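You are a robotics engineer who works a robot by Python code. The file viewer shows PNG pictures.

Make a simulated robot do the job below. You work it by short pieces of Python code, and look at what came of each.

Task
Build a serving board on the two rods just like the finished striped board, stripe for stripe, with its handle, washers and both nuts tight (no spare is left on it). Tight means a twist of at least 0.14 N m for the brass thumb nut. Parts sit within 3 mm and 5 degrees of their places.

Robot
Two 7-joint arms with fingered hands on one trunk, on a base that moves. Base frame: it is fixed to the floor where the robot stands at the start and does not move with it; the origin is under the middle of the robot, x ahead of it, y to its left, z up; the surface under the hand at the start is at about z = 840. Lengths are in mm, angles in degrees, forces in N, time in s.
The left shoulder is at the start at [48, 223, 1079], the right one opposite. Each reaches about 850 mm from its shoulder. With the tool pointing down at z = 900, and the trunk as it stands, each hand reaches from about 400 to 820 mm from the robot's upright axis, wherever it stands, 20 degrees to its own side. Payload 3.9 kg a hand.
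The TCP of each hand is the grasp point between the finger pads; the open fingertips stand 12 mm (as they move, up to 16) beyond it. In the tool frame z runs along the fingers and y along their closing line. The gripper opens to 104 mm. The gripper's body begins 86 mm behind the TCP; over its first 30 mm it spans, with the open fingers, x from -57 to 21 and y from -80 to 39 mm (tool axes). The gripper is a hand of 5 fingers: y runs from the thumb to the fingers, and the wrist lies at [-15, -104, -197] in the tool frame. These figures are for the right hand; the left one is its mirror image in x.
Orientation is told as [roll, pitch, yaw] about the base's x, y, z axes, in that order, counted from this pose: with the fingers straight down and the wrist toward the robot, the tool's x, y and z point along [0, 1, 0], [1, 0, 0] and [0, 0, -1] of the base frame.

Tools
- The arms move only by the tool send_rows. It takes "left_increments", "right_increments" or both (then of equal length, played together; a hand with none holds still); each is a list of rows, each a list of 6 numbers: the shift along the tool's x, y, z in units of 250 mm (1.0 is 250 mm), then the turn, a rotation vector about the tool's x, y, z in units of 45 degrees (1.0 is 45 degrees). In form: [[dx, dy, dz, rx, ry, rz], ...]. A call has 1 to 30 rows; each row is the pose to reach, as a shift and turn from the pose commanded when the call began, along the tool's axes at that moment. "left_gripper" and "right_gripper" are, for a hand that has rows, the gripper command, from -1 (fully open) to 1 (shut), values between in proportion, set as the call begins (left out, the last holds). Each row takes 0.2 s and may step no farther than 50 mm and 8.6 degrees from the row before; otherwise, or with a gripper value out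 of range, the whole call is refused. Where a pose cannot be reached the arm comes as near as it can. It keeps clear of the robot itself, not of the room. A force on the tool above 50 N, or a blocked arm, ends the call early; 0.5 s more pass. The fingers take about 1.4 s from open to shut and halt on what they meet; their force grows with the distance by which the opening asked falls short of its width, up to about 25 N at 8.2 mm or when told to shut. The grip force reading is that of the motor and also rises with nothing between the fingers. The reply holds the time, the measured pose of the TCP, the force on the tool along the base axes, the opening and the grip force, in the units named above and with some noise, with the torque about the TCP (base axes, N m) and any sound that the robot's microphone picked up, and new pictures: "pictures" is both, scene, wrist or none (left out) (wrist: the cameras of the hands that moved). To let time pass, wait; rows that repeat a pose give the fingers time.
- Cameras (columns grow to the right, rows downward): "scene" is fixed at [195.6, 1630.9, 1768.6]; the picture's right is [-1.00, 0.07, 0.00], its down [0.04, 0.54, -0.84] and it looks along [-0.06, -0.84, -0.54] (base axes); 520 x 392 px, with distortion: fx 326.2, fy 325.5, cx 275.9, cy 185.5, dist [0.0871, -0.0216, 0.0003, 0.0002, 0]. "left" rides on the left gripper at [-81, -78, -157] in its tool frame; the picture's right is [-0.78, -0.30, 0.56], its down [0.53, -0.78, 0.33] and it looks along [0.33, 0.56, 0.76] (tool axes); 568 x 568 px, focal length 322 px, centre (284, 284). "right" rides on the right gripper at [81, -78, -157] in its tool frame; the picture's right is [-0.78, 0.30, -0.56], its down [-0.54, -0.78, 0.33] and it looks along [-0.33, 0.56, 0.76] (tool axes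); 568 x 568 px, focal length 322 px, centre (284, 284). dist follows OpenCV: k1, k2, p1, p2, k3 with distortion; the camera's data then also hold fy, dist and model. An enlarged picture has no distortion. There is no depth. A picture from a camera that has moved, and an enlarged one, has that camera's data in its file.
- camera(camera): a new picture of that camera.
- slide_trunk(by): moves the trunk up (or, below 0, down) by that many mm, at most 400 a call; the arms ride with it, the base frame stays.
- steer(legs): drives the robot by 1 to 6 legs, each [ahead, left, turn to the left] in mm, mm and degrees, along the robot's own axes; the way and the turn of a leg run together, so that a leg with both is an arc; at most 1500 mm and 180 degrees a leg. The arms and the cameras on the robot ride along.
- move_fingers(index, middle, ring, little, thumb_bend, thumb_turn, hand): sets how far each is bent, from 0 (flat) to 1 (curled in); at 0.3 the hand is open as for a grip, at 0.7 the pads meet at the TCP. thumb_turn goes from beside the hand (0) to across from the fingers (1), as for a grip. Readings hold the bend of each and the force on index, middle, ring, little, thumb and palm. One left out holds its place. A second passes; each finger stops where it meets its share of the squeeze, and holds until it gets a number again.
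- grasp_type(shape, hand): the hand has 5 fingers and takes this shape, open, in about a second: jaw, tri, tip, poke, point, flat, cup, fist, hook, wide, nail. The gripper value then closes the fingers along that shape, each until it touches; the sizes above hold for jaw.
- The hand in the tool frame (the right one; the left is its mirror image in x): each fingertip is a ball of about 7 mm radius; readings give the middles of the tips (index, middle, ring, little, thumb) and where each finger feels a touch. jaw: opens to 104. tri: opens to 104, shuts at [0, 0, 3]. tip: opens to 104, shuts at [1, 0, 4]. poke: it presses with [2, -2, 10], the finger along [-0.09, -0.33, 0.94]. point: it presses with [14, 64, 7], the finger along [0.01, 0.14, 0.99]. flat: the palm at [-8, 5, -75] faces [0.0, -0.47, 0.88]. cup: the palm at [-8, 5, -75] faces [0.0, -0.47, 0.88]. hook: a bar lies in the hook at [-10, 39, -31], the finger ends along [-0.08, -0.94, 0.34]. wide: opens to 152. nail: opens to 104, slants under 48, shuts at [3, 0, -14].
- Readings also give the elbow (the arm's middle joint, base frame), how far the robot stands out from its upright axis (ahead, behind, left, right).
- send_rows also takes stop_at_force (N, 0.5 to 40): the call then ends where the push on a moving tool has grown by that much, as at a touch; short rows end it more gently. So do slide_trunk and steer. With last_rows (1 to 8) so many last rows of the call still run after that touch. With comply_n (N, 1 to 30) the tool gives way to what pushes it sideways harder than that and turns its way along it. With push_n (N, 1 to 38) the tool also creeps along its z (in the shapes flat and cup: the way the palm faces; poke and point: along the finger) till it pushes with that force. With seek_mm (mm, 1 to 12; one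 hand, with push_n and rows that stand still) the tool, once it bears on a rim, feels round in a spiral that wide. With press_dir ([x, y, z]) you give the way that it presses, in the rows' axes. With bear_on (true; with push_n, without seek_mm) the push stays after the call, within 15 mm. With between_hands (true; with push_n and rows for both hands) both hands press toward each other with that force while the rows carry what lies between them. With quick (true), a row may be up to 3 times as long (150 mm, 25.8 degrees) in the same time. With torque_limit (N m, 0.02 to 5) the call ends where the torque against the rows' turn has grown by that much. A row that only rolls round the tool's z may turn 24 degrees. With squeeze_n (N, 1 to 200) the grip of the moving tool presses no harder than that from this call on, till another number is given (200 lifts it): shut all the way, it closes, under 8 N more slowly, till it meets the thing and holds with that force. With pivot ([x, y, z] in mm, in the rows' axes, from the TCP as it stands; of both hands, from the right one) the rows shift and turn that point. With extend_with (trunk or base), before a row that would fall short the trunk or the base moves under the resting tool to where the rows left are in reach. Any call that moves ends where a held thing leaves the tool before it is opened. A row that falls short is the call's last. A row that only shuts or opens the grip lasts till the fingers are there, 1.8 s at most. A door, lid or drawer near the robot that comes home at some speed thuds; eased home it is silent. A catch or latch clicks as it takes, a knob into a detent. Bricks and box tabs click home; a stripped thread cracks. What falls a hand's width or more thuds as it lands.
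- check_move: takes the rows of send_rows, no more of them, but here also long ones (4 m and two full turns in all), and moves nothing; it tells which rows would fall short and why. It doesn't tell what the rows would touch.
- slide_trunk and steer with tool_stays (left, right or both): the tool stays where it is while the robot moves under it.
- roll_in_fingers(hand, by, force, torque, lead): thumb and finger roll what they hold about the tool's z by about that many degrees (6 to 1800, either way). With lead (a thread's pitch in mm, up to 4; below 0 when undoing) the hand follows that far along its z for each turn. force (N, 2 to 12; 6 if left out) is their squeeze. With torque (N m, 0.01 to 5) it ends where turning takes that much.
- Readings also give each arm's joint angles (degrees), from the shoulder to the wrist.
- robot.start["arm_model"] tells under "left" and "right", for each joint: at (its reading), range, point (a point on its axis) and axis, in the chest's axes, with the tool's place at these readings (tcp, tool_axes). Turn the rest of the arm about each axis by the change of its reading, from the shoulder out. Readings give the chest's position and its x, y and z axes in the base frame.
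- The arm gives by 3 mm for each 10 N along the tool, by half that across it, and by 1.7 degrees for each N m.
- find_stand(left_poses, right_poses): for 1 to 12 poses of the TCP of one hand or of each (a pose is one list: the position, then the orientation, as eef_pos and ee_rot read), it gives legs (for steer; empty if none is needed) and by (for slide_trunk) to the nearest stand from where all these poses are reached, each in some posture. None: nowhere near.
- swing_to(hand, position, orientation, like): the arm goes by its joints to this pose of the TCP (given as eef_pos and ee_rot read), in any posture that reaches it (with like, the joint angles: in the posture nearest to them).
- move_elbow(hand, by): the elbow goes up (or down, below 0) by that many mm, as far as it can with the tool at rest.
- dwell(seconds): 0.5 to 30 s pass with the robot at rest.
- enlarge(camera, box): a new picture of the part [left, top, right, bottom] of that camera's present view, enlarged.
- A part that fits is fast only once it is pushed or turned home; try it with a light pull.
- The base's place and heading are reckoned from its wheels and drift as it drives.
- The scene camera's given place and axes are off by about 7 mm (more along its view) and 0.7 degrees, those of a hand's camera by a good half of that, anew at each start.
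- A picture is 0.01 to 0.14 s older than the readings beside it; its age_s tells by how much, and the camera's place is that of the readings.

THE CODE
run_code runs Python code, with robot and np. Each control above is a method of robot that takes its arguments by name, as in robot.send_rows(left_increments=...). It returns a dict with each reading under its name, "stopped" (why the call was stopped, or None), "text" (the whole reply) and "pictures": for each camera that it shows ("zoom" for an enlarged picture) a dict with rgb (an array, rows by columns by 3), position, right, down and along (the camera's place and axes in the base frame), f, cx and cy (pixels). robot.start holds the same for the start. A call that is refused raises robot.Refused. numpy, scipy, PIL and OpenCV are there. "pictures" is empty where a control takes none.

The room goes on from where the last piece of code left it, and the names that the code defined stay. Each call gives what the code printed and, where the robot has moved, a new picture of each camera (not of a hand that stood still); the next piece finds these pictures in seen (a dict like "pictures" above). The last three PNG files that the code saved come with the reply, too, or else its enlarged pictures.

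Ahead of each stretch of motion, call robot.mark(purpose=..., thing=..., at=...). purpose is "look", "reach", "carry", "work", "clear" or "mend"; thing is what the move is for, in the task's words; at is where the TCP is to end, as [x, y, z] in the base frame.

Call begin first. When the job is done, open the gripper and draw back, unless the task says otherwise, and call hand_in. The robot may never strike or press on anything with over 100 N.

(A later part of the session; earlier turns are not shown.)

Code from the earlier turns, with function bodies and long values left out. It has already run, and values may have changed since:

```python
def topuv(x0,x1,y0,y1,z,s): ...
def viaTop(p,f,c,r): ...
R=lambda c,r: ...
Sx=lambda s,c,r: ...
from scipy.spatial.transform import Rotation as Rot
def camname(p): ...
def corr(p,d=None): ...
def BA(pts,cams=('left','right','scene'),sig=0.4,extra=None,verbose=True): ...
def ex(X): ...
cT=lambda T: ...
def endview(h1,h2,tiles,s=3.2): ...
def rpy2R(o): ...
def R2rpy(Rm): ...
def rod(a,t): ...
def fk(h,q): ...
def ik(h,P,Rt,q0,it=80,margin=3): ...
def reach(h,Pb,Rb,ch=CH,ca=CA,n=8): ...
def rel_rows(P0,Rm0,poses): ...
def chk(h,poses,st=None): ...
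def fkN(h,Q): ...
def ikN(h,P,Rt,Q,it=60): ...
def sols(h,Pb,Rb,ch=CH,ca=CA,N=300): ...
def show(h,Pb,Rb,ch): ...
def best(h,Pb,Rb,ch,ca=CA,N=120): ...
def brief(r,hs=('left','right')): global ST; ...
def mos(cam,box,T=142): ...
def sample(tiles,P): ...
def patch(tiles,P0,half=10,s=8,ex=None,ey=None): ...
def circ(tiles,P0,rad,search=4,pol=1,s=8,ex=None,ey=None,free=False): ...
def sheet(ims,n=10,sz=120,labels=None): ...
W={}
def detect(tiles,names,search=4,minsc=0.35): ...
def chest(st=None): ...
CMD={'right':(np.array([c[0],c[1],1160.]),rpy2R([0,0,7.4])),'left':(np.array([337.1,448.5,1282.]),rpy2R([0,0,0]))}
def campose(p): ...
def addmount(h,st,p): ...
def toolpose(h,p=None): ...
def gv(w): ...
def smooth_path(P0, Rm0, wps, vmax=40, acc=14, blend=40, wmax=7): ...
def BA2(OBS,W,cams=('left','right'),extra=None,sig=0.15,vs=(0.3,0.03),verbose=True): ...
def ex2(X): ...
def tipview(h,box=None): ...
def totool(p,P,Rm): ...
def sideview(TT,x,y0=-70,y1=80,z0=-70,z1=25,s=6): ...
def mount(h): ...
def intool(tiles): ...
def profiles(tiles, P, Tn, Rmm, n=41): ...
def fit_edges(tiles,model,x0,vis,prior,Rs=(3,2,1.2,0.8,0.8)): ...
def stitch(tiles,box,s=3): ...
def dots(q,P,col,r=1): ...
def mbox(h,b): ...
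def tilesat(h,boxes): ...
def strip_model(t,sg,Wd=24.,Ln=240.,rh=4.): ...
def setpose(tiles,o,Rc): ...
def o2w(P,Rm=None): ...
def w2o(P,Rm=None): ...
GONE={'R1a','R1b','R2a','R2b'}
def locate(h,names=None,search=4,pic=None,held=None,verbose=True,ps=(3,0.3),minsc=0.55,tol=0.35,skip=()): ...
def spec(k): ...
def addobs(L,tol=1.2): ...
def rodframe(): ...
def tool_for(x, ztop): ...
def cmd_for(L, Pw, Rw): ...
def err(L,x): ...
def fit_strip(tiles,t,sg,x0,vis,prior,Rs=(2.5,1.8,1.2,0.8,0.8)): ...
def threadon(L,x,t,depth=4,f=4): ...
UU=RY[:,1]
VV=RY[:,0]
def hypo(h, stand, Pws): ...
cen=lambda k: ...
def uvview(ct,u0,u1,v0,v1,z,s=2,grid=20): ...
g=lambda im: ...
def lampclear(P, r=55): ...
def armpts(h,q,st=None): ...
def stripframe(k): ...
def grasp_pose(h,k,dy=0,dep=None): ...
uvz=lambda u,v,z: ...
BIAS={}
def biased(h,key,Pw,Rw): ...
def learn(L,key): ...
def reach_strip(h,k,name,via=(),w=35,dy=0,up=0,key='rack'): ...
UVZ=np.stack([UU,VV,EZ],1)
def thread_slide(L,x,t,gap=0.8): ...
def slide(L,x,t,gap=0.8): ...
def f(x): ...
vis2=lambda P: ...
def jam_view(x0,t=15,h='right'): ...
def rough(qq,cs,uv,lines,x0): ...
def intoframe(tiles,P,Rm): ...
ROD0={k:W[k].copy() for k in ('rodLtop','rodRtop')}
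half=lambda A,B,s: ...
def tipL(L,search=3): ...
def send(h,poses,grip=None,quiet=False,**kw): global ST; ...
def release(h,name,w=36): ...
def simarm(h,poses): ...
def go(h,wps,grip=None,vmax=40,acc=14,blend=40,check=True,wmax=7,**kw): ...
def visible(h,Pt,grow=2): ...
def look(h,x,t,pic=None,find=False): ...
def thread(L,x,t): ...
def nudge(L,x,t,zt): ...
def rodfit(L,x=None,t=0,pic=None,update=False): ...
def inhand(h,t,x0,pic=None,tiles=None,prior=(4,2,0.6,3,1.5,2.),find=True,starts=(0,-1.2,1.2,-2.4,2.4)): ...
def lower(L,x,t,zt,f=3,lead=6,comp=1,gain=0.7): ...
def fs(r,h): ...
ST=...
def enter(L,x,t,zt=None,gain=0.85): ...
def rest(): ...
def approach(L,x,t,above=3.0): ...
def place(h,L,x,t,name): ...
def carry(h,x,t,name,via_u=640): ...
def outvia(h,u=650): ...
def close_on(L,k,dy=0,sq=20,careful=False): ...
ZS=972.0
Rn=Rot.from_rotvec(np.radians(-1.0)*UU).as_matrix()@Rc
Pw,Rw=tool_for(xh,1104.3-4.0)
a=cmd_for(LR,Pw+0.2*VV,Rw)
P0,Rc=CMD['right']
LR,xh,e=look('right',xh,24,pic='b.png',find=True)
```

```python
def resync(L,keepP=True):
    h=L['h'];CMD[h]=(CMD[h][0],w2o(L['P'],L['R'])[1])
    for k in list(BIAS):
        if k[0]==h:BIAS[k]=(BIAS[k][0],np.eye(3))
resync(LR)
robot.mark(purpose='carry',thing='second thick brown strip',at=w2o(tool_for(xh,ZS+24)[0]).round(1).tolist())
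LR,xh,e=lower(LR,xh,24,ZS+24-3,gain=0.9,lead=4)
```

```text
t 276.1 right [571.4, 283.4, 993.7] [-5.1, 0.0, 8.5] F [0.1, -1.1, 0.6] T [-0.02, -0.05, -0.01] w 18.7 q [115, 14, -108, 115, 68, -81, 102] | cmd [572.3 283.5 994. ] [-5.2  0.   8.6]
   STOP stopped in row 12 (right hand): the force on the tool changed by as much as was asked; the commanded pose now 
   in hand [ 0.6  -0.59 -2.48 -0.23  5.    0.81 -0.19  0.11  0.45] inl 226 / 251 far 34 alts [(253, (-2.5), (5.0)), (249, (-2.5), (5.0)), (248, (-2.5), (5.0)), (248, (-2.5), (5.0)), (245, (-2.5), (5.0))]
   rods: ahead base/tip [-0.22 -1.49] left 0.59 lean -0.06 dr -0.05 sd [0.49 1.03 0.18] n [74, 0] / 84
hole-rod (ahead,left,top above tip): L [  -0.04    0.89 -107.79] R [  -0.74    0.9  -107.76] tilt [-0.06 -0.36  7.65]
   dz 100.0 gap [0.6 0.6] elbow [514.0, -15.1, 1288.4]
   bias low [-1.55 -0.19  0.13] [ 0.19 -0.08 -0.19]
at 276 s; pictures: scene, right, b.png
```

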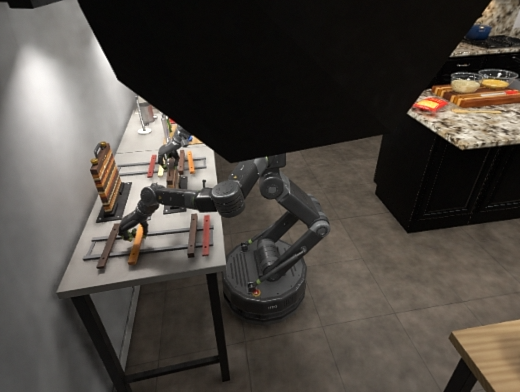

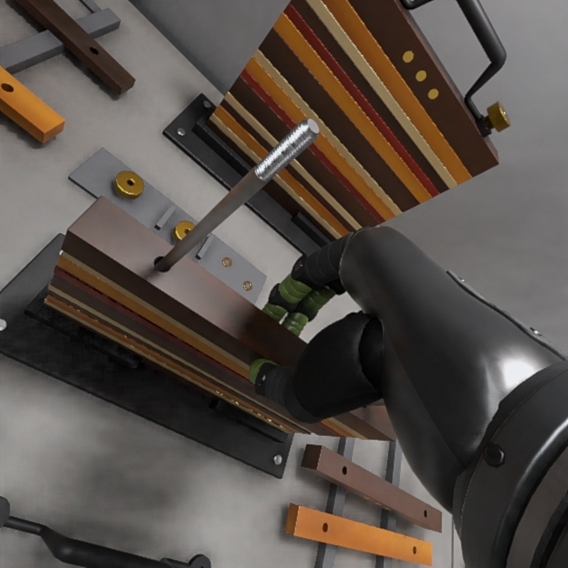

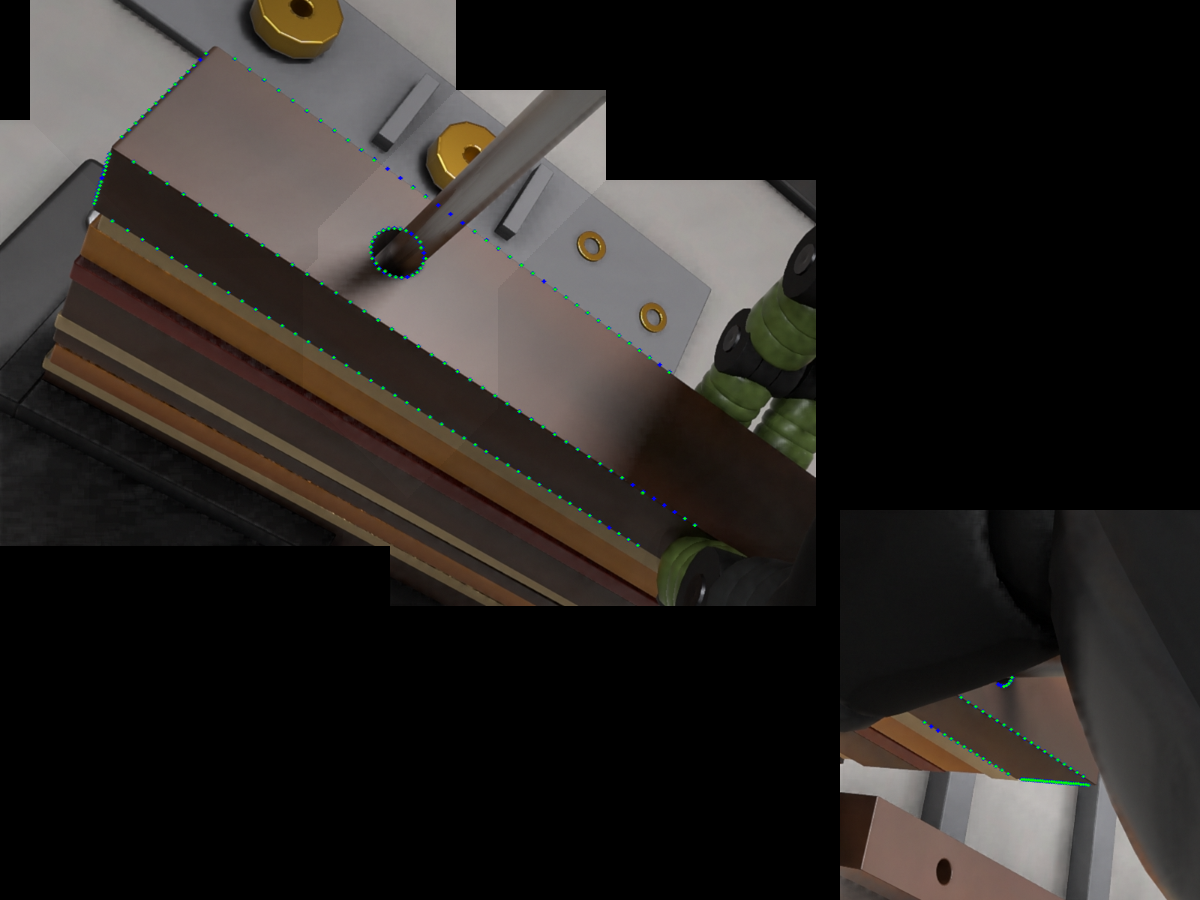

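```python
release('right','second thick brown strip');ZS=996.3
v=outvia('right');v[0]=(v[0][0],half(v[0][1],rodframe()[1],0.7))
LR=reach_strip('right','R6','second red strip',via=v,up=20)
LL=locate('left')
xl=close_on(LL,'L6')
LL,xl,ok=place('left',LL,xl,15,'third orange strip');print(ok)
```

```text
released 34.5 277.6 [0.1, 0.2, -0.5]
t 282.4 right [745.2, 17.1, 878.8] [0.2, -0.2, 7.7] F [-0.5, -0.3, -0.7] T [0.01, 0.03, 0.0] w 34.5 q [95, 55, -112, 97, 56, -47, 61] | cmd [746.1  17.  881.8] [0.  0.  7.6]
right located: tool [745.15  14.35 880.02] [ 0.14 -0.23  7.74] shift [-1.52 -0.27  0.69] [ 0.03 -0.01 -0.01] n 3 sd [0.27 0.27 0.25 0.07 0.08 0.05] rms 0.05 out []
   bias rack [-0.75 -1.08 -1.8 ] [ 0.17 -0.21  0.13]
   off (ahead,left,up) [-1.01 -1.09 20.23] elbow [442.8, -221.1, 1175.4]
left located: tool [652.23 620.05 881.61] [0.08 0.37 4.95] shift [ 0.01  0.31 -0.69] [ 0.    0.   -0.05] n 2 sd [0.26 0.29 0.51 0.08 0.08 0.08] rms 0.04 out []
t 283.6 left [653.0, 620.7, 863.3] [0.0, -0.1, 4.8] F [0.6, 0.2, 0.1] T [0.0, -0.02, 0.02] w 34.8 q [78, 61, -90, 95, 56, -48, 44] | cmd [653.2 621.6 864.5] [ 0.3 -0.1  4.8]
t 285.3 left [653.0, 620.8, 863.5] [0.0, -0.1, 4.9] F [0.4, -0.6, 1.2] T [0.03, -0.03, 0.01] w 18.0 q [78, 61, -90, 95, 56, -48, 44] | cmd [653.2 621.6 864.5] [ 0.3 -0.1  4.8]
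   fingers [8.1, 10.1, 0.0, 0.0, 18.0, 0.1]
   in hand [-0.04 -2.87 -0.41  0.6   0.16 -1.6  -0.1   0.06  0.15] inl 218 / 230 far 17 alts [(228, (-0.4), (0.2)), (227, (-0.4), (0.2)), (223, (-0.4), (0.2)), (222, (-0.4), (0.2)), (219, (-0.4), (0.2))]
   sim: clearance -15 elbow [ 331.  713. 1201.] end [110.  21. -79. 111.  74. -99.  87.] [ 426.  583. 1269.]
t 290.1 left [571.2, 285.4, 1126.7] [-0.3, -0.2, 6.9] F [0.8, -0.5, 0.3] T [-0.02, -0.01, -0.02] w 18.0 q [109, 21, -79, 112, 73, -99, 87] | cmd [ 572.3  284.6 1126.8] [-0.  -0.1  6.8]
   in hand [ 0.34 -2.94 -0.57  0.18  0.6  -1.46 -0.17 -0.15  0.12] inl 216 / 227 far 16 alts [(228, (-0.6), (0.6)), (226, (-0.6), (0.6)), (226, (-0.5), (0.6)), (226, (-0.6), (0.6)), (224, (-0.6), (0.6))]
   rods: ahead base/tip [-0.27 -0.52] left 0.59 lean -0.03 dr -0.12 sd [0.48 0.37 0.04] n [3, 52] / 62
hole-rod (ahead,left,top above tip): L [-1.96  2.84 23.42] R [-0.93  2.85 22.58] tilt [0.25 0.01 8.27]
   bias top [-0.53  1.28 -0.02] [-0.33 -0.08  0.01]
   elbow [423.4, 585.5, 1270.5] fingers [7.6, 10.4, 0.0, 0.0, 18.1, 0.0]
t 290.8 left [574.2, 283.4, 1121.1] [-0.3, -0.1, 6.3] F [-0.2, -0.1, -0.4] T [0.0, -0.01, 0.0] w 18.0 q [108, 21, -80, 112, 73, -98, 87] | cmd [ 574.1  283.4 1121.8] [-0.3 -0.2  6.4]
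   in hand [ 0.36 -2.95 -0.58  0.2   0.59 -1.45 -0.17 -0.16  0.12] inl 217 / 227 far 16 alts [(229, (-0.6), (0.6)), (227, (-0.6), (0.6)), (227, (-0.6), (0.6)), (225, (-0.6), (0.6)), (225, (-0.6), (0.6))]
   rods: ahead base/tip [-0.32 -0.66] left 0.49 lean -0.08 dr -0.12 sd [0.48 0.34 0.05] n [4, 48] / 62
hole-rod (ahead,left,top above tip): L [ 0.49  0.33 18.7 ] R [ 0.1   0.34 17.66] tilt [0.32 0.1  7.76]
   bias top2 [-0.29  0.06  0.2 ] [-0.    0.06 -0.11]
t 296.6 left [573.6, 283.1, 1010.0] [-0.7, 0.0, 6.8] F [0.0, -0.5, 0.9] T [-0.01, 0.01, -0.01] w 18.1 q [99, 22, -90, 118, 59, -92, 94] | cmd [ 573.7  283.2 1010.7] [-0.6 -0.3  6.6]
   STOP stopped in row 15 (left hand): the force on the tool changed by as much as was asked; the commanded pose now l
   in hand [ 0.22 -2.83 -0.42  0.09  1.02 -1.25 -0.03  0.18  0.33] inl 209 / 228 far 17 alts [(221, (-0.4), (1.0)), (220, (-0.4), (1.0)), (217, (-0.4), (1.0)), (214, (-0.4), (1.0)), (212, (-0.4), (1.0))]
   rods: ahead base/tip [-0.29 -0.34] left 0.79 lean -0.0 dr -0.07 sd [0.49 1.3  0.07] n [0, 68] / 72
hole-rod (ahead,left,top above tip): L [  1.04   0.77 -93.39] R [  1.27   0.78 -94.21] tilt [0.24 0.06 7.98]
   dz 114 gap [-0.3 -1.2] elbow [434.8, 593.9, 1208.6]
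   bias low [ 0.7   1.28 -0.53] [-0.22  0.2   0.17]
True
at 297 s; pictures: scene, right, left, a.png, b.png
```

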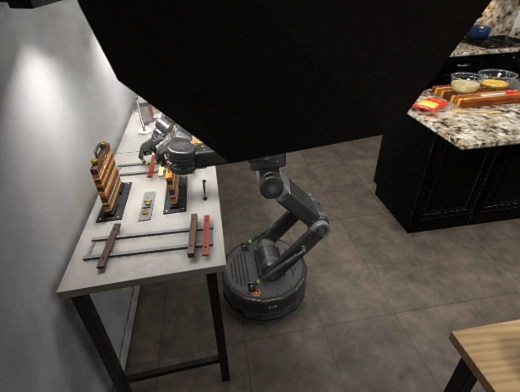

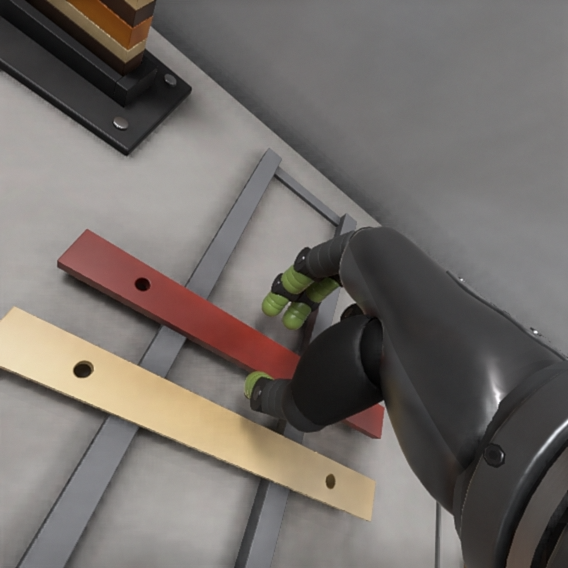

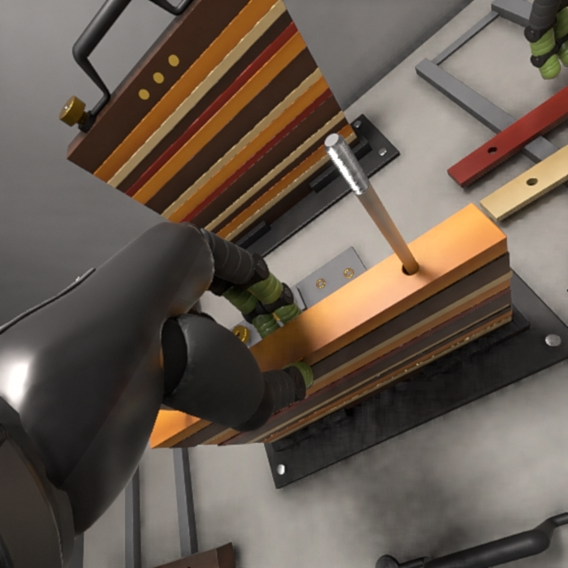

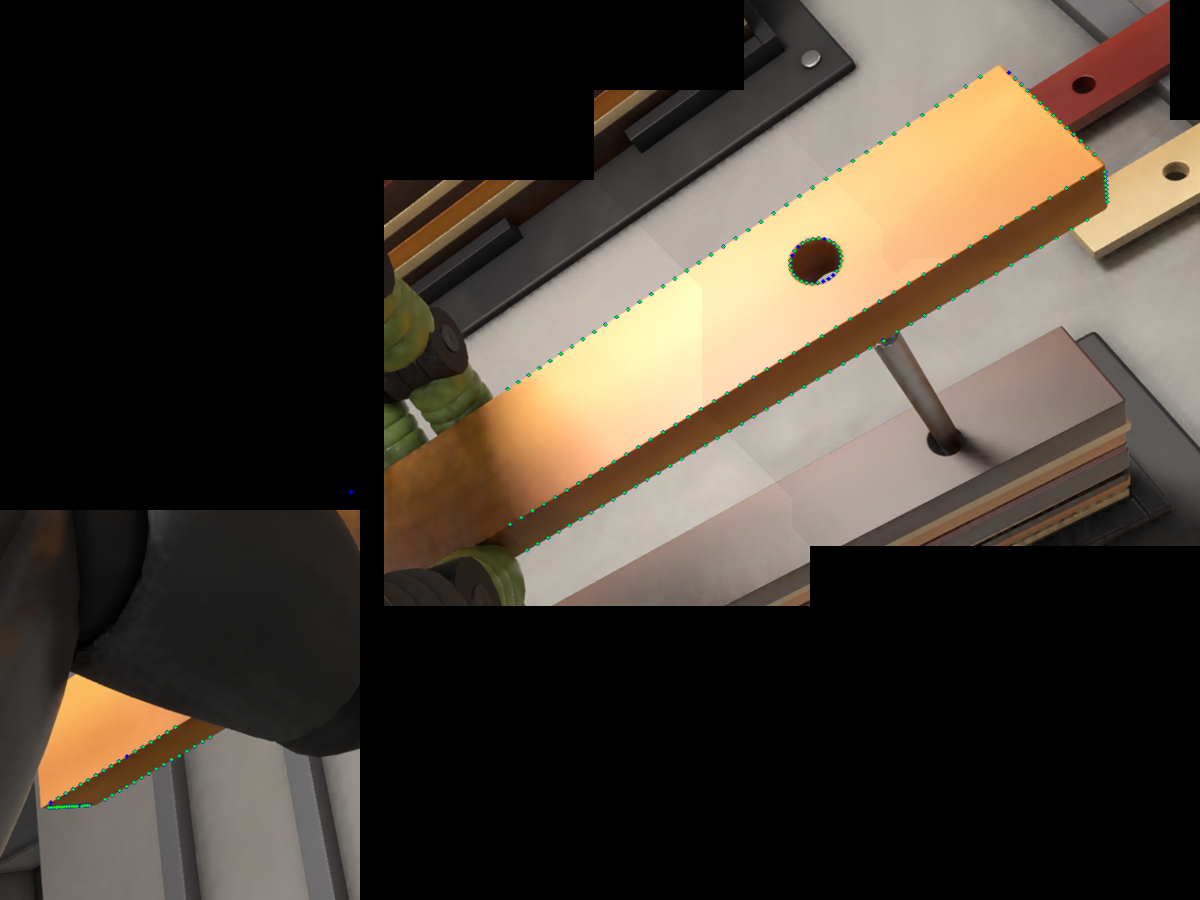

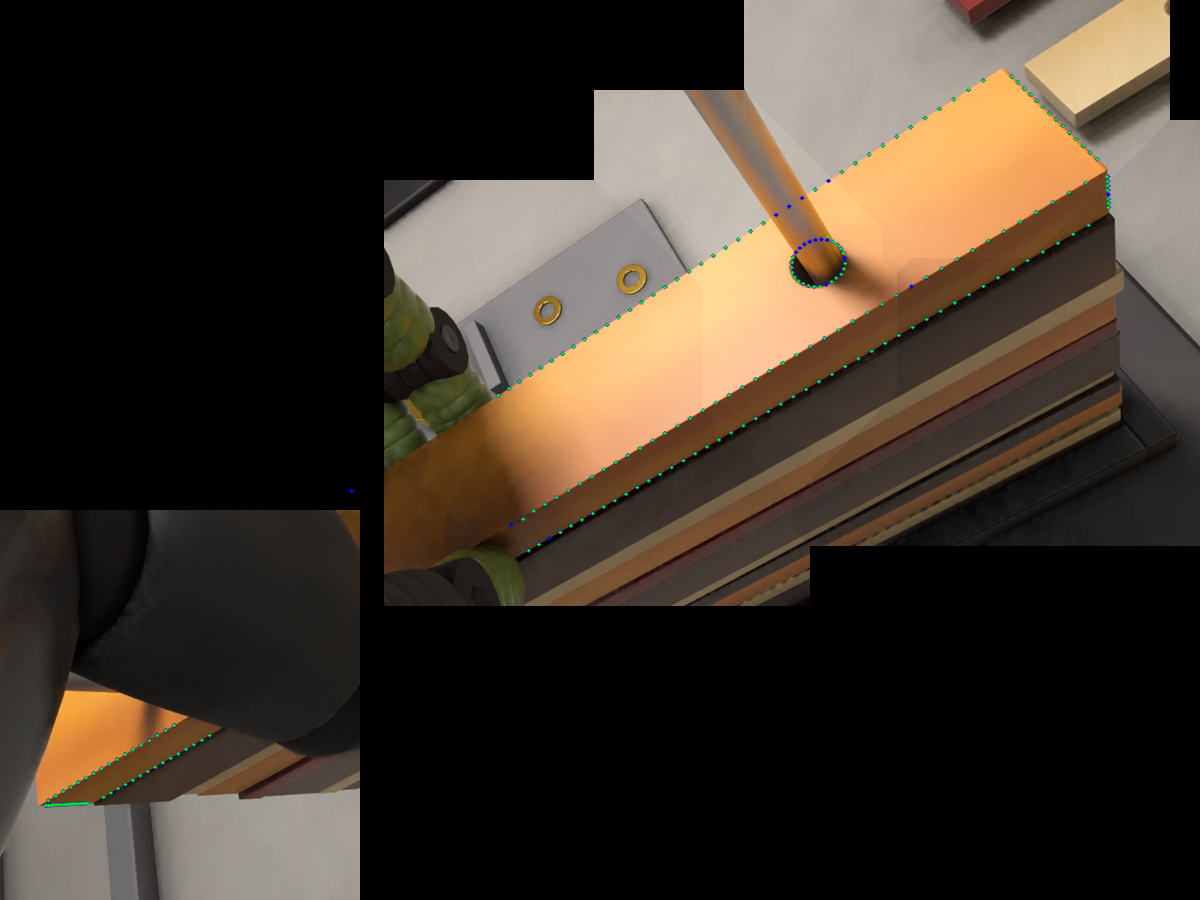

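```python
tipL(LL);print(((W['rodRtop']-ROD0['rodRtop'])@UVZ).round(2))
SL={'right':np.array([0.0,0.0,0]),'left':np.array([0.005,0.004,0.0])};VO={'right':0.25,'left':0.0}
def enter(L,x,t,zt=None,gain=0.85):
    h=L['h'];z0=(L['P']+L['R']@x[:3])[2];zt=ZS+t-3.5 if zt is None else zt;z1=min(z0,1104.3+t+2.5);dz=z1-zt
    Pa,Ra=tool_for(x,z1);d=L['P']-Pa;keep=(1-gain)*(d-[0,0,d[2]])+VO[h]*VV
    a=cmd_for(L,Pa+keep,Ra);Pw,Rw=tool_for(x,zt);b=cmd_for(L,Pw+keep-UVZ@SL[h]*dz,Rw)
    ss=[s for s in (1.5,4,8) if s<dz];ss+=list(np.linspace(ss[-1],dz,int(np.ceil((dz-ss[-1])/10))+1)[1:])
    poses=[a]+[(a[0]+(b[0]-a[0])*s/dz,b[1]) for s in ss]
    r=send(h,poses,stop_at_force=3);L,x,e=look(h,x,t,pic='b.png');L['gap']=e[:,2]+rodframe()[0][2]-t-ZS
    print('   dz',round(dz),'gap',L['gap'].round(1),'elbow',r[h+'_elbow']);learn(L,'low');tipL(L);return L,x,e
release('left','third orange strip');ZS=1011.0
LL=reach_strip('left','L7','second thin brown strip',via=outvia('left',u=730),up=20)
LR=locate('right')
xh=close_on(LR,'R6')
LR,xh,ok=place('right',LR,xh,9,'second red strip');print(ok)
```

```text
tip rodRtop [-0.8   0.09  0.  ] score 0.95 r 1.99
[-0.45  0.79  0.  ]
released 35.1 298.2 [0.3, -0.4, -0.3]
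   sim: clearance -10 elbow [ 338.  707. 1194.] end [ 80.  44. -87.  66.  69. -47.  26.] [ 356.  689. 1124.]
t 303.6 left [755.3, 628.4, 879.1] [-0.1, -0.1, 5.0] F [0.3, 0.4, 0.1] T [0.02, -0.02, 0.0] w 33.9 q [80, 44, -87, 67, 68, -48, 27] | cmd [756.6 629.9 880.9] [ 0.2 -0.1  4.9]
left located: tool [755.22 628.26 880.83] [-0.04 -0.13  5.01] shift [-0.17 -0.28 -0.09] [-0.  0. -0.] n 1 sd [1.24 0.3  2.74 0.08 0.08 0.08] rms 0.0 out []
   bias rack [-1.2  -0.   -0.03] [-0.19 -0.06  0.14]
   off (ahead,left,up) [-1.28 -0.1  20.11] elbow [350.3, 693.4, 1122.2]
right located: tool [745.87  14.9  880.31] [ 0.25 -0.17  7.76] shift [ 0.06 -0.25 -0.88] [ 0.02 -0.   -0.02] n 3 sd [0.27 0.27 0.24 0.07 0.08 0.05] rms 0.03 out []
t 304.6 right [746.0, 15.7, 859.3] [0.2, -0.2, 7.7] F [0.8, 0.6, -0.1] T [-0.03, 0.01, -0.01] w 34.5 q [92, 54, -111, 96, 53, -46, 62] | cmd [746.2  17.7 861.3] [-0.3  0.2  7.5]
t 305.8 right [745.9, 15.9, 858.9] [0.2, -0.2, 7.7] F [0.0, -0.6, -0.5] T [0.0, 0.06, 0.0] w 20.8 q [92, 54, -111, 96, 53, -46, 62] | cmd [746.2  17.7 861.3] [-0.3  0.2  7.5]
   fingers [8.7, 8.1, 0.0, 0.0, 16.7, 0.0]
   in hand [ 1.72 -0.05  0.11  1.15 -0.67  1.54 -0.13  0.    0.19] inl 194 / 213 far 7 alts [(191, (0.1), (-0.7)), (189, (0.1), (-0.7)), (188, (0.2), (-0.6)), (187, (2.3), (0.3)), (183, (0.3), (-0.6))]
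t 310.8 right [571.4, 278.6, 1122.2] [0.9, -0.7, 9.0] F [0.1, -0.3, -0.9] T [-0.02, 0.01, -0.02] w 18.3 q [124, 22, -96, 113, 82, -83, 92] | cmd [ 572.4  281.5 1124.6] [ 0.7 -0.6  9. ]
   in hand [ 0.68 -0.02 -0.15  0.72 -0.61 -1.09 -0.33 -0.08  0.4 ] inl 187 / 196 far 3 alts [(182, (-0.1), (-0.6)), (177, (0.5), (-0.3)), (177, (0.2), (-0.5)), (176, (0.2), (-0.4)), (172, (0.3), (-0.5))]
   rods: ahead base/tip [-0.33  0.23] left 0.71 lean -0.03 dr -0.06 sd [0.5  1.54 0.12] n [38, 0] / 42
hole-rod (ahead,left,top above tip): L [-3.9  -4.14 19.02] R [ 2.18 -4.01 17.93] tilt [ 0.34 -0.08 10.08]
   bias top [-2.02 -2.94 -1.9 ] [ 0.32 -0.16  0.01]
   elbow [483.4, -60.9, 1336.7] fingers [9.1, 10.2, 0.1, 0.0, 19.4, 0.0]
t 312.0 right [570.5, 282.2, 1116.7] [0.7, -0.6, 7.2] F [-0.1, 0.1, -0.2] T [0.0, 0.03, 0.03] w 18.8 q [124, 20, -96, 112, 81, -84, 94] | cmd [ 572.7  284.1 1118. ] [ 0.3 -0.5  6.8]
   in hand [ 0.74 -0.17 -0.23  0.81 -0.6  -1.01 -0.3  -0.11  0.37] inl 188 / 196 far 2 alts [(183, (-0.2), (-0.6)), (181, (0.3), (-0.4)), (180, (-0.2), (-0.6)), (179, (0.5), (-0.3)), (176, (0.4), (-0.3))]
   rods: ahead base/tip [-0.31  0.08] left 0.77 lean -0.01 dr -0.09 sd [0.5  1.56 0.04] n [40, 0] / 42
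hole-rod (ahead,left,top above tip): L [-0.83 -0.52 12.19] R [-0.16 -0.51 12.14] tilt [-0.03  0.19  8.14]
   bias top2 [-2.29 -1.92 -1.76] [ 0.26 -0.08  0.33]
t 314.8 right [571.4, 283.9, 1080.6] [0.4, -1.0, 6.7] F [0.1, 1.0, 0.0] T [0.0, -0.02, 0.01] w 18.9 q [122, 19, -100, 115, 77, -83, 99] | cmd [ 573.   284.8 1080.5] [ 0.4 -0.7  6.6]
   STOP stopped in row 8 (right hand): the force on the tool changed by as much as was asked; the commanded pose now l
   in hand [ 0.88  0.07  0.79  0.76 -0.68 -0.65 -0.22 -0.12  0.39] inl 187 / 200 far 2 alts [(183, (0.8), (-0.7)), (181, (0.1), (-1.0)), (181, (0.8), (-0.7)), (178, (0.8), (-0.7)), (175, (0.7), (-0.7))]
   rods: ahead base/tip [-0.27 -0.48] left 0.7 lean 0.02 dr -0.06 sd [0.5  1.36 0.04] n [32, 0] / 34
hole-rod (ahead,left,top above tip): L [  1.09   0.62 -25.03] R [ -0.45   0.64 -24.5 ] tilt [-0.24 -0.24  7.35]
   dz 99 gap [59.3 59.9] elbow [495.2, -44.5, 1320.1]
   bias low [-2.19 -1.66 -0.16] [ 0.11 -0.29  0.14]
   tip rodLtop [-0.58 -0.04  0.  ] score 0.87 r 1.98
False
at 315 s; pictures: scene, right, left, a.png, b.png
```

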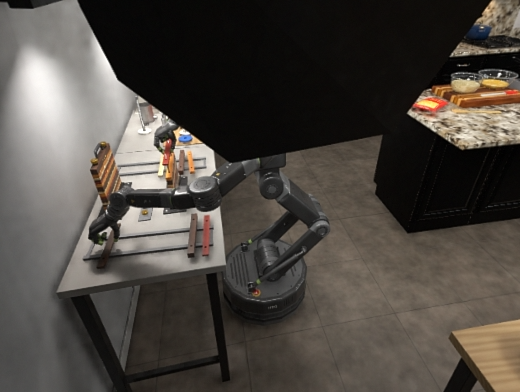

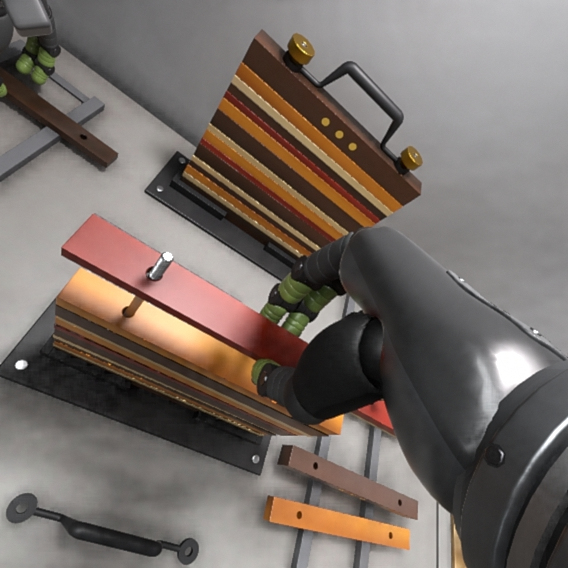

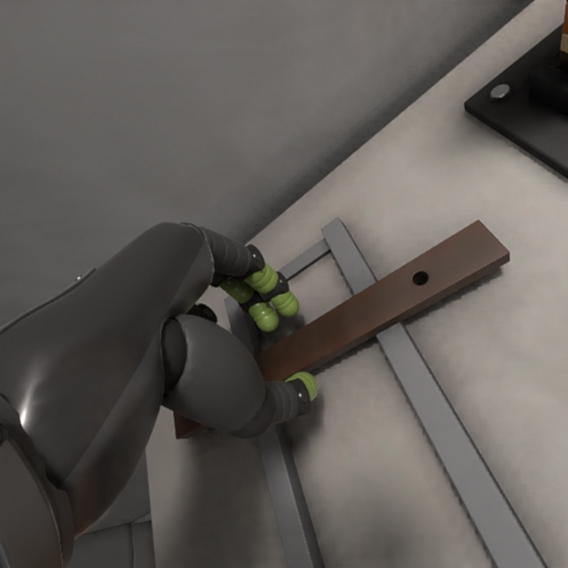

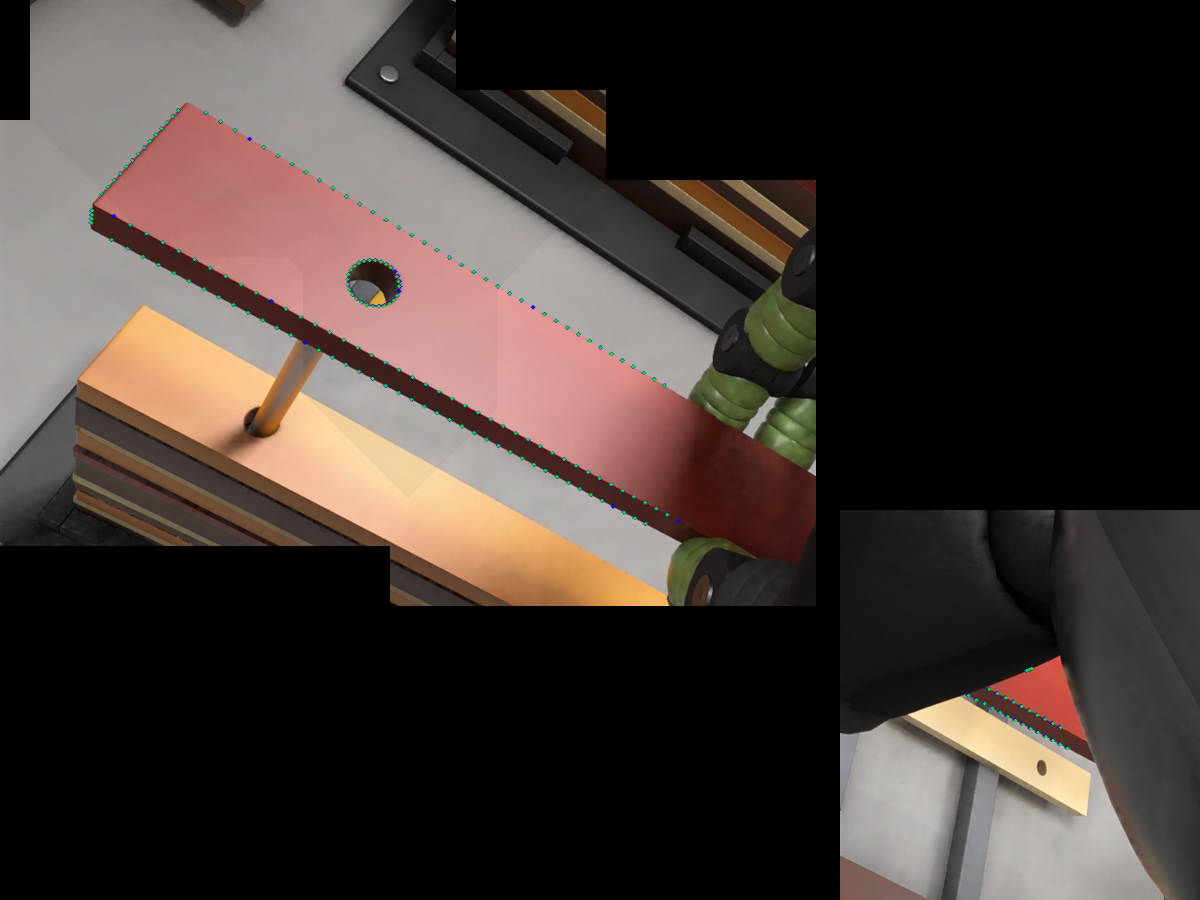

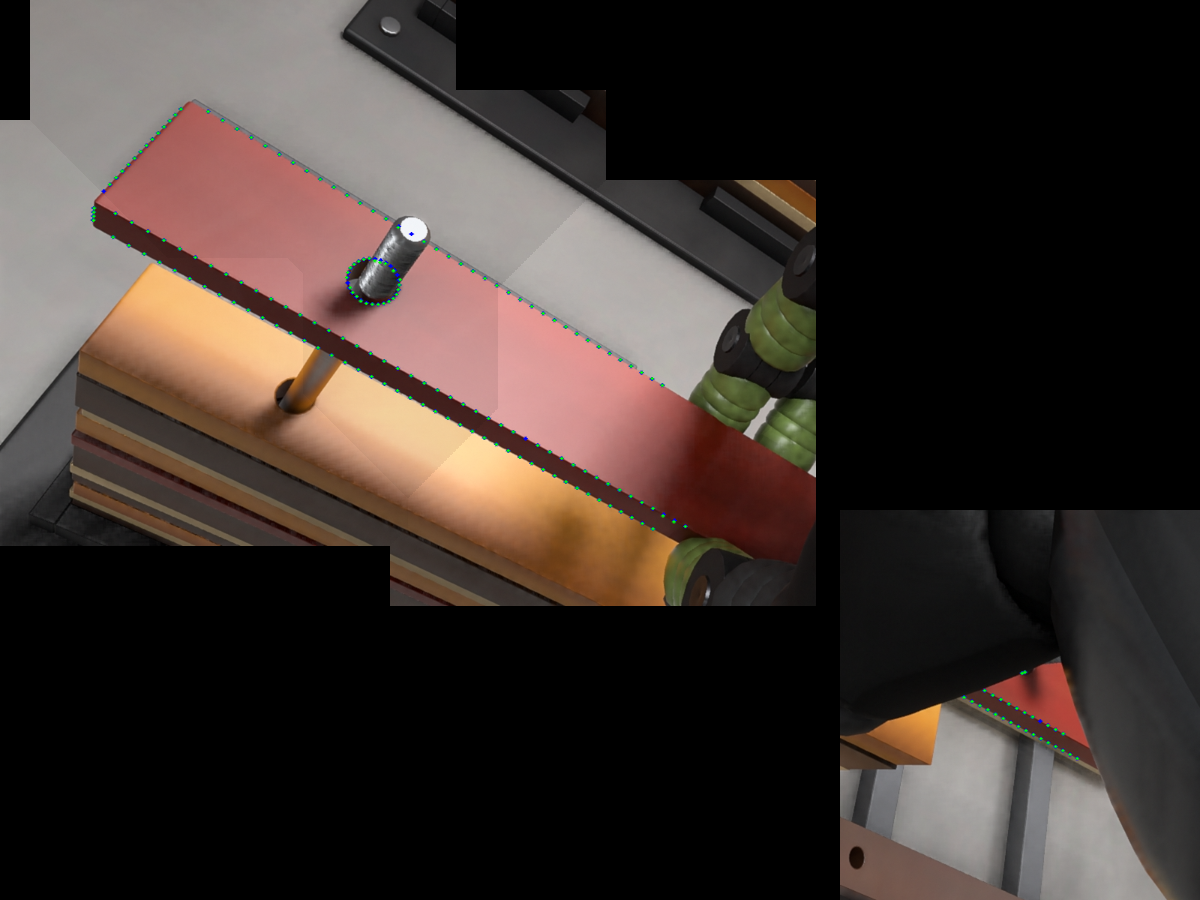

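```python
print(ZS, CMD['right'][0], ST['right_eef_pos'], [ (k,ST[k]) for k in ST if 'force' in k and 'right' in k])
import inspect
p=robot.camera(camera='right'); from PIL import Image
Image.fromarray(p['pictures']['right']['rgb']).save('a.png')
p=robot.camera(camera='left')
Image.fromarray(p['pictures']['left']['rgb']).save('b.png')
```

```text
1011.0 [ 573.01598626  284.79457459 1080.53625256] [571.4, 283.9, 1080.6] [('right_wrist_force', [0.1, 1.0, 0.0]), ('right_gripper_force', 20.1), ('right_finger forces', [9.4, 9.9, 0.0, 0.1, 19.0, 0.1])]
at 315 s; pictures: a.png, b.png
```

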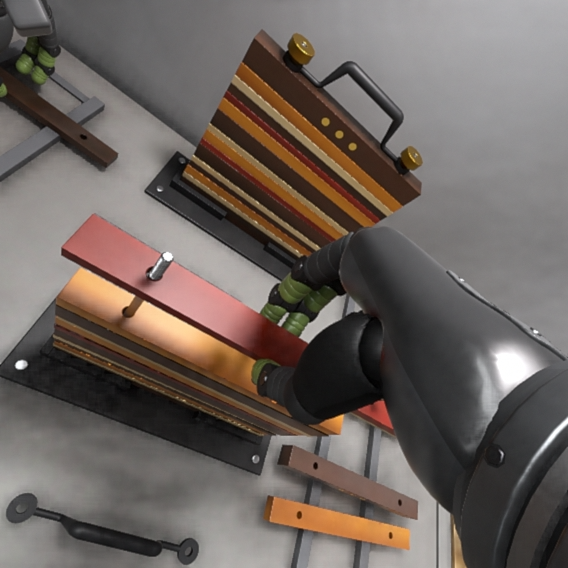

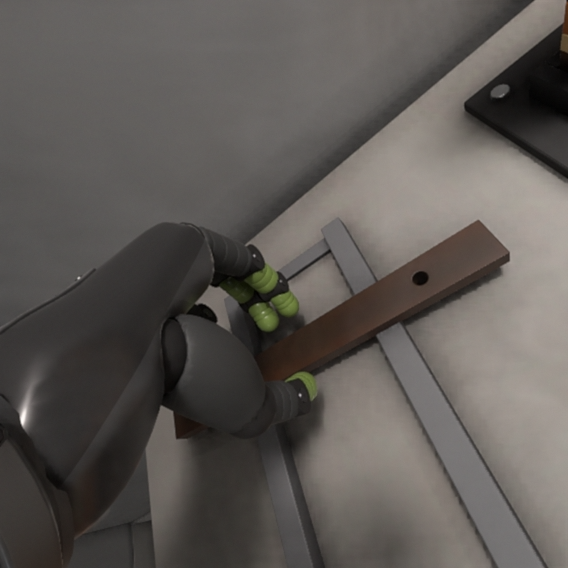

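```python
robot.mark(purpose='carry',thing='red strip',at=[572,284,1017])
LR,xh,e=lower(LR,xh,9,ZS+9-3.5)
```

```text
t 318.3 right [572.5, 283.3, 1020.5] [1.0, -0.4, 7.3] F [0.5, 0.2, -0.3] T [-0.01, -0.02, 0.01] w 19.7 q [116, 19, -105, 118, 69, -80, 104] | cmd [ 572.8  284.3 1020.3] [ 0.6 -0.4  7.1]
   STOP stopped in row 8 (right hand): the force on the tool changed by as much as was asked; the commanded pose now l
   in hand [ 0.72 -1.06 -0.71 -0.87 -1.36 -0.91 -0.27 -0.03  0.4 ] inl 172 / 203 far 4 alts [(169, (-0.7), (-1.4)), (168, (-0.2), (-1.1)), (166, (-0.2), (-1.1)), (120, (-4.8), (-3.2)), (36, (-1.5), (-1.8))]
   rods: ahead base/tip [-0.31 -0.49] left 0.58 lean -0.11 dr -0.05 sd [0.5  1.37 0.04] n [53, 0] / 64
hole-rod (ahead,left,top above tip): L [ -1.08   0.74 -83.86] R [ -0.51   0.76 -82.91] tilt [-0.39 -1.36  8.11]
   dz 63.0 gap [0.5 1.4] elbow [508.4, -39.9, 1291.9]
   bias low [-1.92 -1.01 -0.09] [0.38 0.01 0.11]
at 318 s; pictures: scene, right, b.png
```

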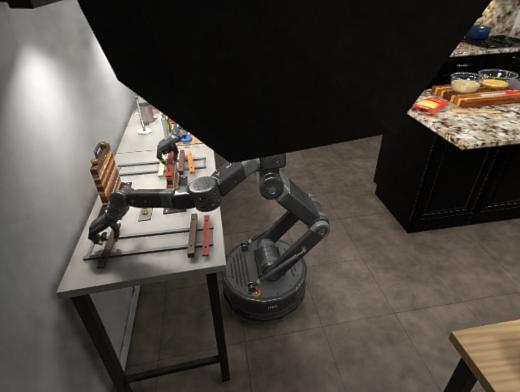

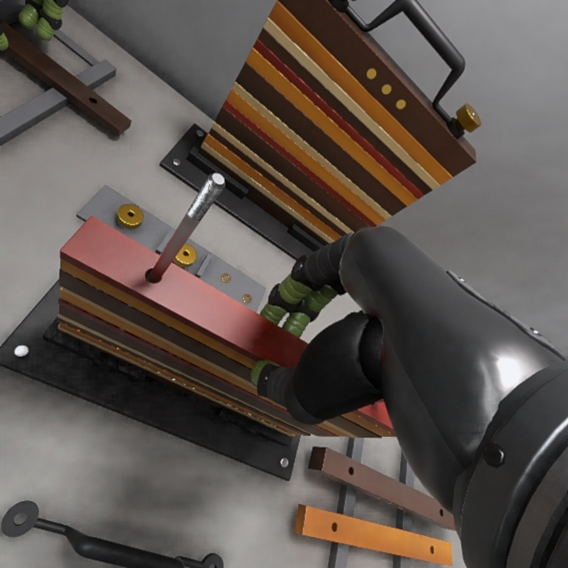

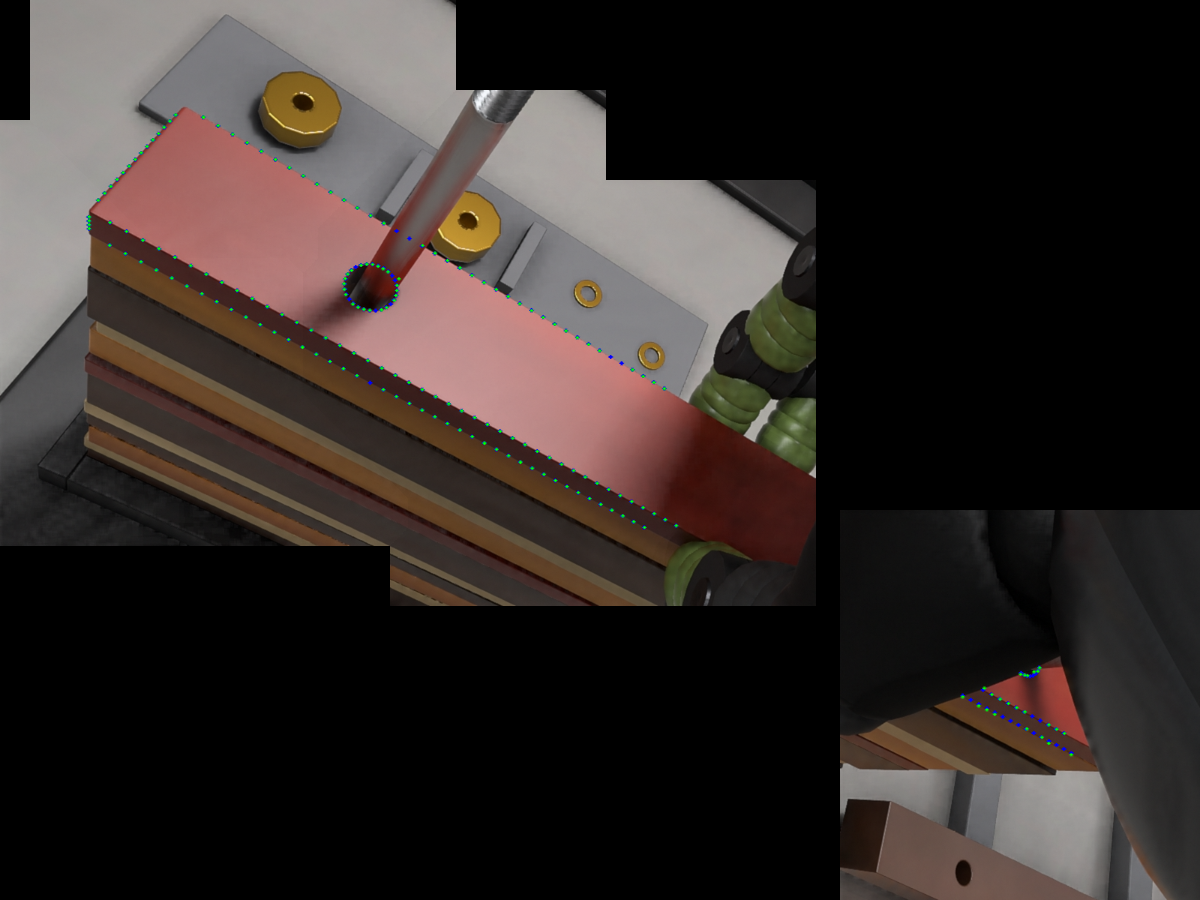

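```python
release('right','red strip'); ZS=1020.0
print(cen('R5'), cen('R5')@UU, GONE)
LR=reach_strip('right','R5','maple strip',via=outvia('right',680),w=35,up=0)
```

```text
released 35.7 319.8 [-0.3, -0.8, -0.1]
[693.05424422   9.9995568  858.96629687] 687.8515649237168 {'rodRtop', 'R9b', 'L6b', 'R7b', 'R2b', 'R8b', 'R7a', 'L3a', 'R1b', 'L6a', 'L8a', 'rodLtop', 'R1a', 'R8a', 'L8b', 'R6a', 'R9a', 'L3b', 'L5b', 'R2a', 'L5a', 'R4b', 'R4a', 'L4a', 'R6b', 'L4b'}
t 324.8 right [696.0, 10.3, 859.4] [0.0, -0.2, 7.6] F [-0.2, 0.1, 0.6] T [-0.01, 0.0, -0.01] w 34.4 q [92, 60, -111, 107, 46, -49, 69] | cmd [695.4  11.4 861.6] [-0.1  0.2  7.5]
right located: tool [695.66   8.97 860.37] [ 0.08 -0.06  7.75] shift [0.81 0.43 0.39] [ 0. -0.  0.] n 1 sd [1.31 0.32 2.77 0.08 0.08 0.08] rms 0.0 out []
   bias rack [ 0.47 -0.78 -1.2 ] [ 0.26 -0.26  0.27]
   off (ahead,left,up) [1.25 0.12 0.6 ] elbow [416.5, -242.6, 1166.5]
at 325 s; pictures: scene, right, 1660_zoom.png
```

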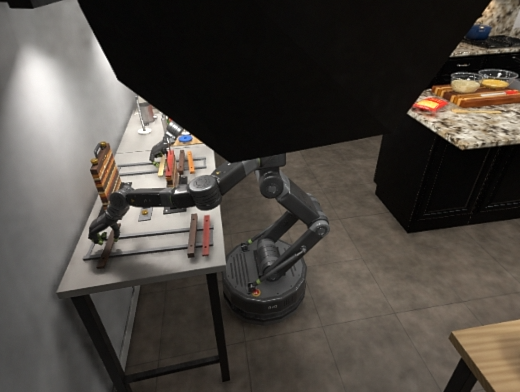

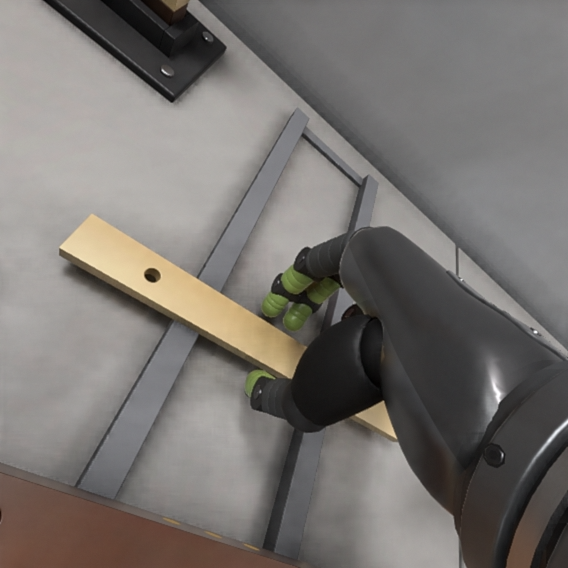

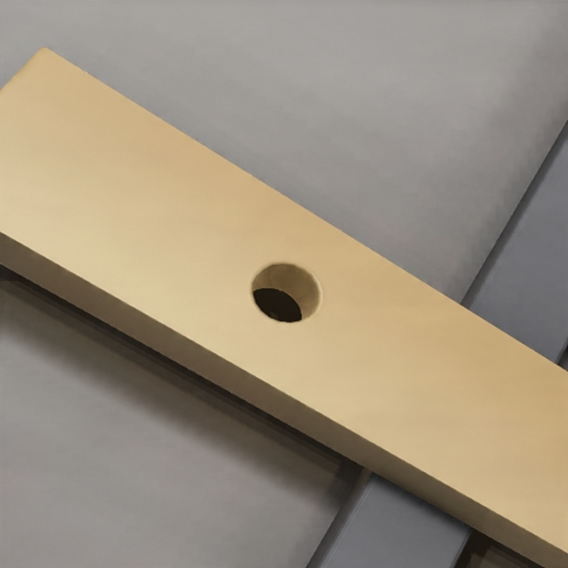

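```python
LL=locate('left')
Pw,Rw=grasp_pose('left','L7');robot.mark(purpose='reach',thing='thin brown strip',at=w2o(Pw).round(1).tolist())
xl=close_on(LL,'L7')
LL,xl,ok=place('left',LL,xl,11,'thin brown strip');print(ok)
```

```text
left located: tool [755.46 628.73 879.64] [-0.04 -0.12  4.95] shift [-0.7   0.96 -0.27] [0. 0. 0.] n 1 sd [1.26 0.3  2.77 0.08 0.08 0.08] rms 0.0 out []
t 326.1 left [756.6, 630.2, 861.0] [-0.1, -0.1, 5.0] F [0.7, -0.6, 0.1] T [0.0, -0.02, -0.02] w 33.9 q [78, 43, -88, 65, 68, -45, 27] | cmd [757.6 629.7 861.9] [0.2 0.  4.8]
t 327.3 left [755.0, 628.9, 860.3] [0.0, -0.1, 5.0] F [0.7, -0.7, 0.4] T [-0.02, 0.03, -0.02] w 21.8 q [78, 43, -88, 65, 68, -45, 27] | cmd [757.6 629.7 861.9] [0.2 0.  4.8]
   fingers [6.5, 6.6, 0.0, 0.1, 13.1, 0.0]
   in hand [-0.08 -1.93 -0.38  0.47 -0.12 -2.26 -0.2   0.15  0.15] inl 200 / 221 far 13 alts [(209, (-0.4), (-0.1)), (205, (-0.3), (-0.1)), (205, (-0.4), (-0.1)), (182, (-0.2), (-0.2)), (172, (0.4), (-0.4))]
   sim: clearance -17 elbow [ 332.  710. 1214.] end [110.  20. -81. 111.  74. -98.  87.] [ 426.  581. 1274.]
t 332.3 left [572.5, 282.7, 1124.3] [0.3, -0.3, 6.3] F [0.0, 0.2, 0.0] T [0.01, -0.03, 0.01] w 19.0 q [110, 20, -80, 112, 74, -98, 87] | cmd [ 573.   282.3 1124. ] [ 0.5 -0.2  6.3]
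   in hand [ 0.36 -1.53 -0.59  1.16  0.37 -1.22 -0.23 -0.15  0.3 ] inl 183 / 217 far 10 alts [(187, (-0.6), (0.4)), (183, (-0.6), (0.4)), (182, (-0.5), (0.4)), (181, (-0.7), (0.4)), (177, (-0.6), (0.4))]
   rods: ahead base/tip [-0.3   0.07] left 0.55 lean -0.03 dr -0.11 sd [0.5  1.57 0.04] n [0, 38] / 40
hole-rod (ahead,left,top above tip): L [ 0.27 -0.06 21.31] R [-0.65 -0.04 19.17] tilt [0.71 0.82 7.58]
   bias top [-1.06  0.7   0.  ] [-0.11 -0.15  0.05]
   elbow [422.8, 583.5, 1270.1] fingers [8.1, 9.7, 0.0, 0.1, 17.6, 0.0]
t 333.4 left [571.5, 283.7, 1118.1] [-0.3, -1.2, 6.8] F [-0.7, 0.4, -0.5] T [-0.01, -0.02, 0.02] w 18.6 q [110, 21, -81, 113, 72, -98, 88] | cmd [ 573.2  283.3 1117.7] [-0.2 -1.   6.6]
   in hand [ 0.77 -2.26 -0.76 -0.05 -0.47  2.22 -0.26 -0.09  0.41] inl 188 / 207 far 2 alts [(184, (-0.8), (-0.5)), (48, (0.9), (-1.1)), (21, (-1.2), (-7.1)), (14, (4.7), (-2.6)), (11, (4.2), (-4.0))]
   rods: ahead base/tip [-0.29 -0.1 ] left 0.42 lean -0.02 dr -0.09 sd [0.5  1.5  0.07] n [0, 22] / 26
hole-rod (ahead,left,top above tip): L [ 4.56  0.95 12.28] R [-5.17  1.27 14.24] tilt [-0.75 -1.23  4.43]
   bias top2 [-0.72  0.36 -0.83] [-0.08 -0.15  0.01]
CHECK approach
False
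at 333 s; pictures: scene, left, a.png, b.png
```

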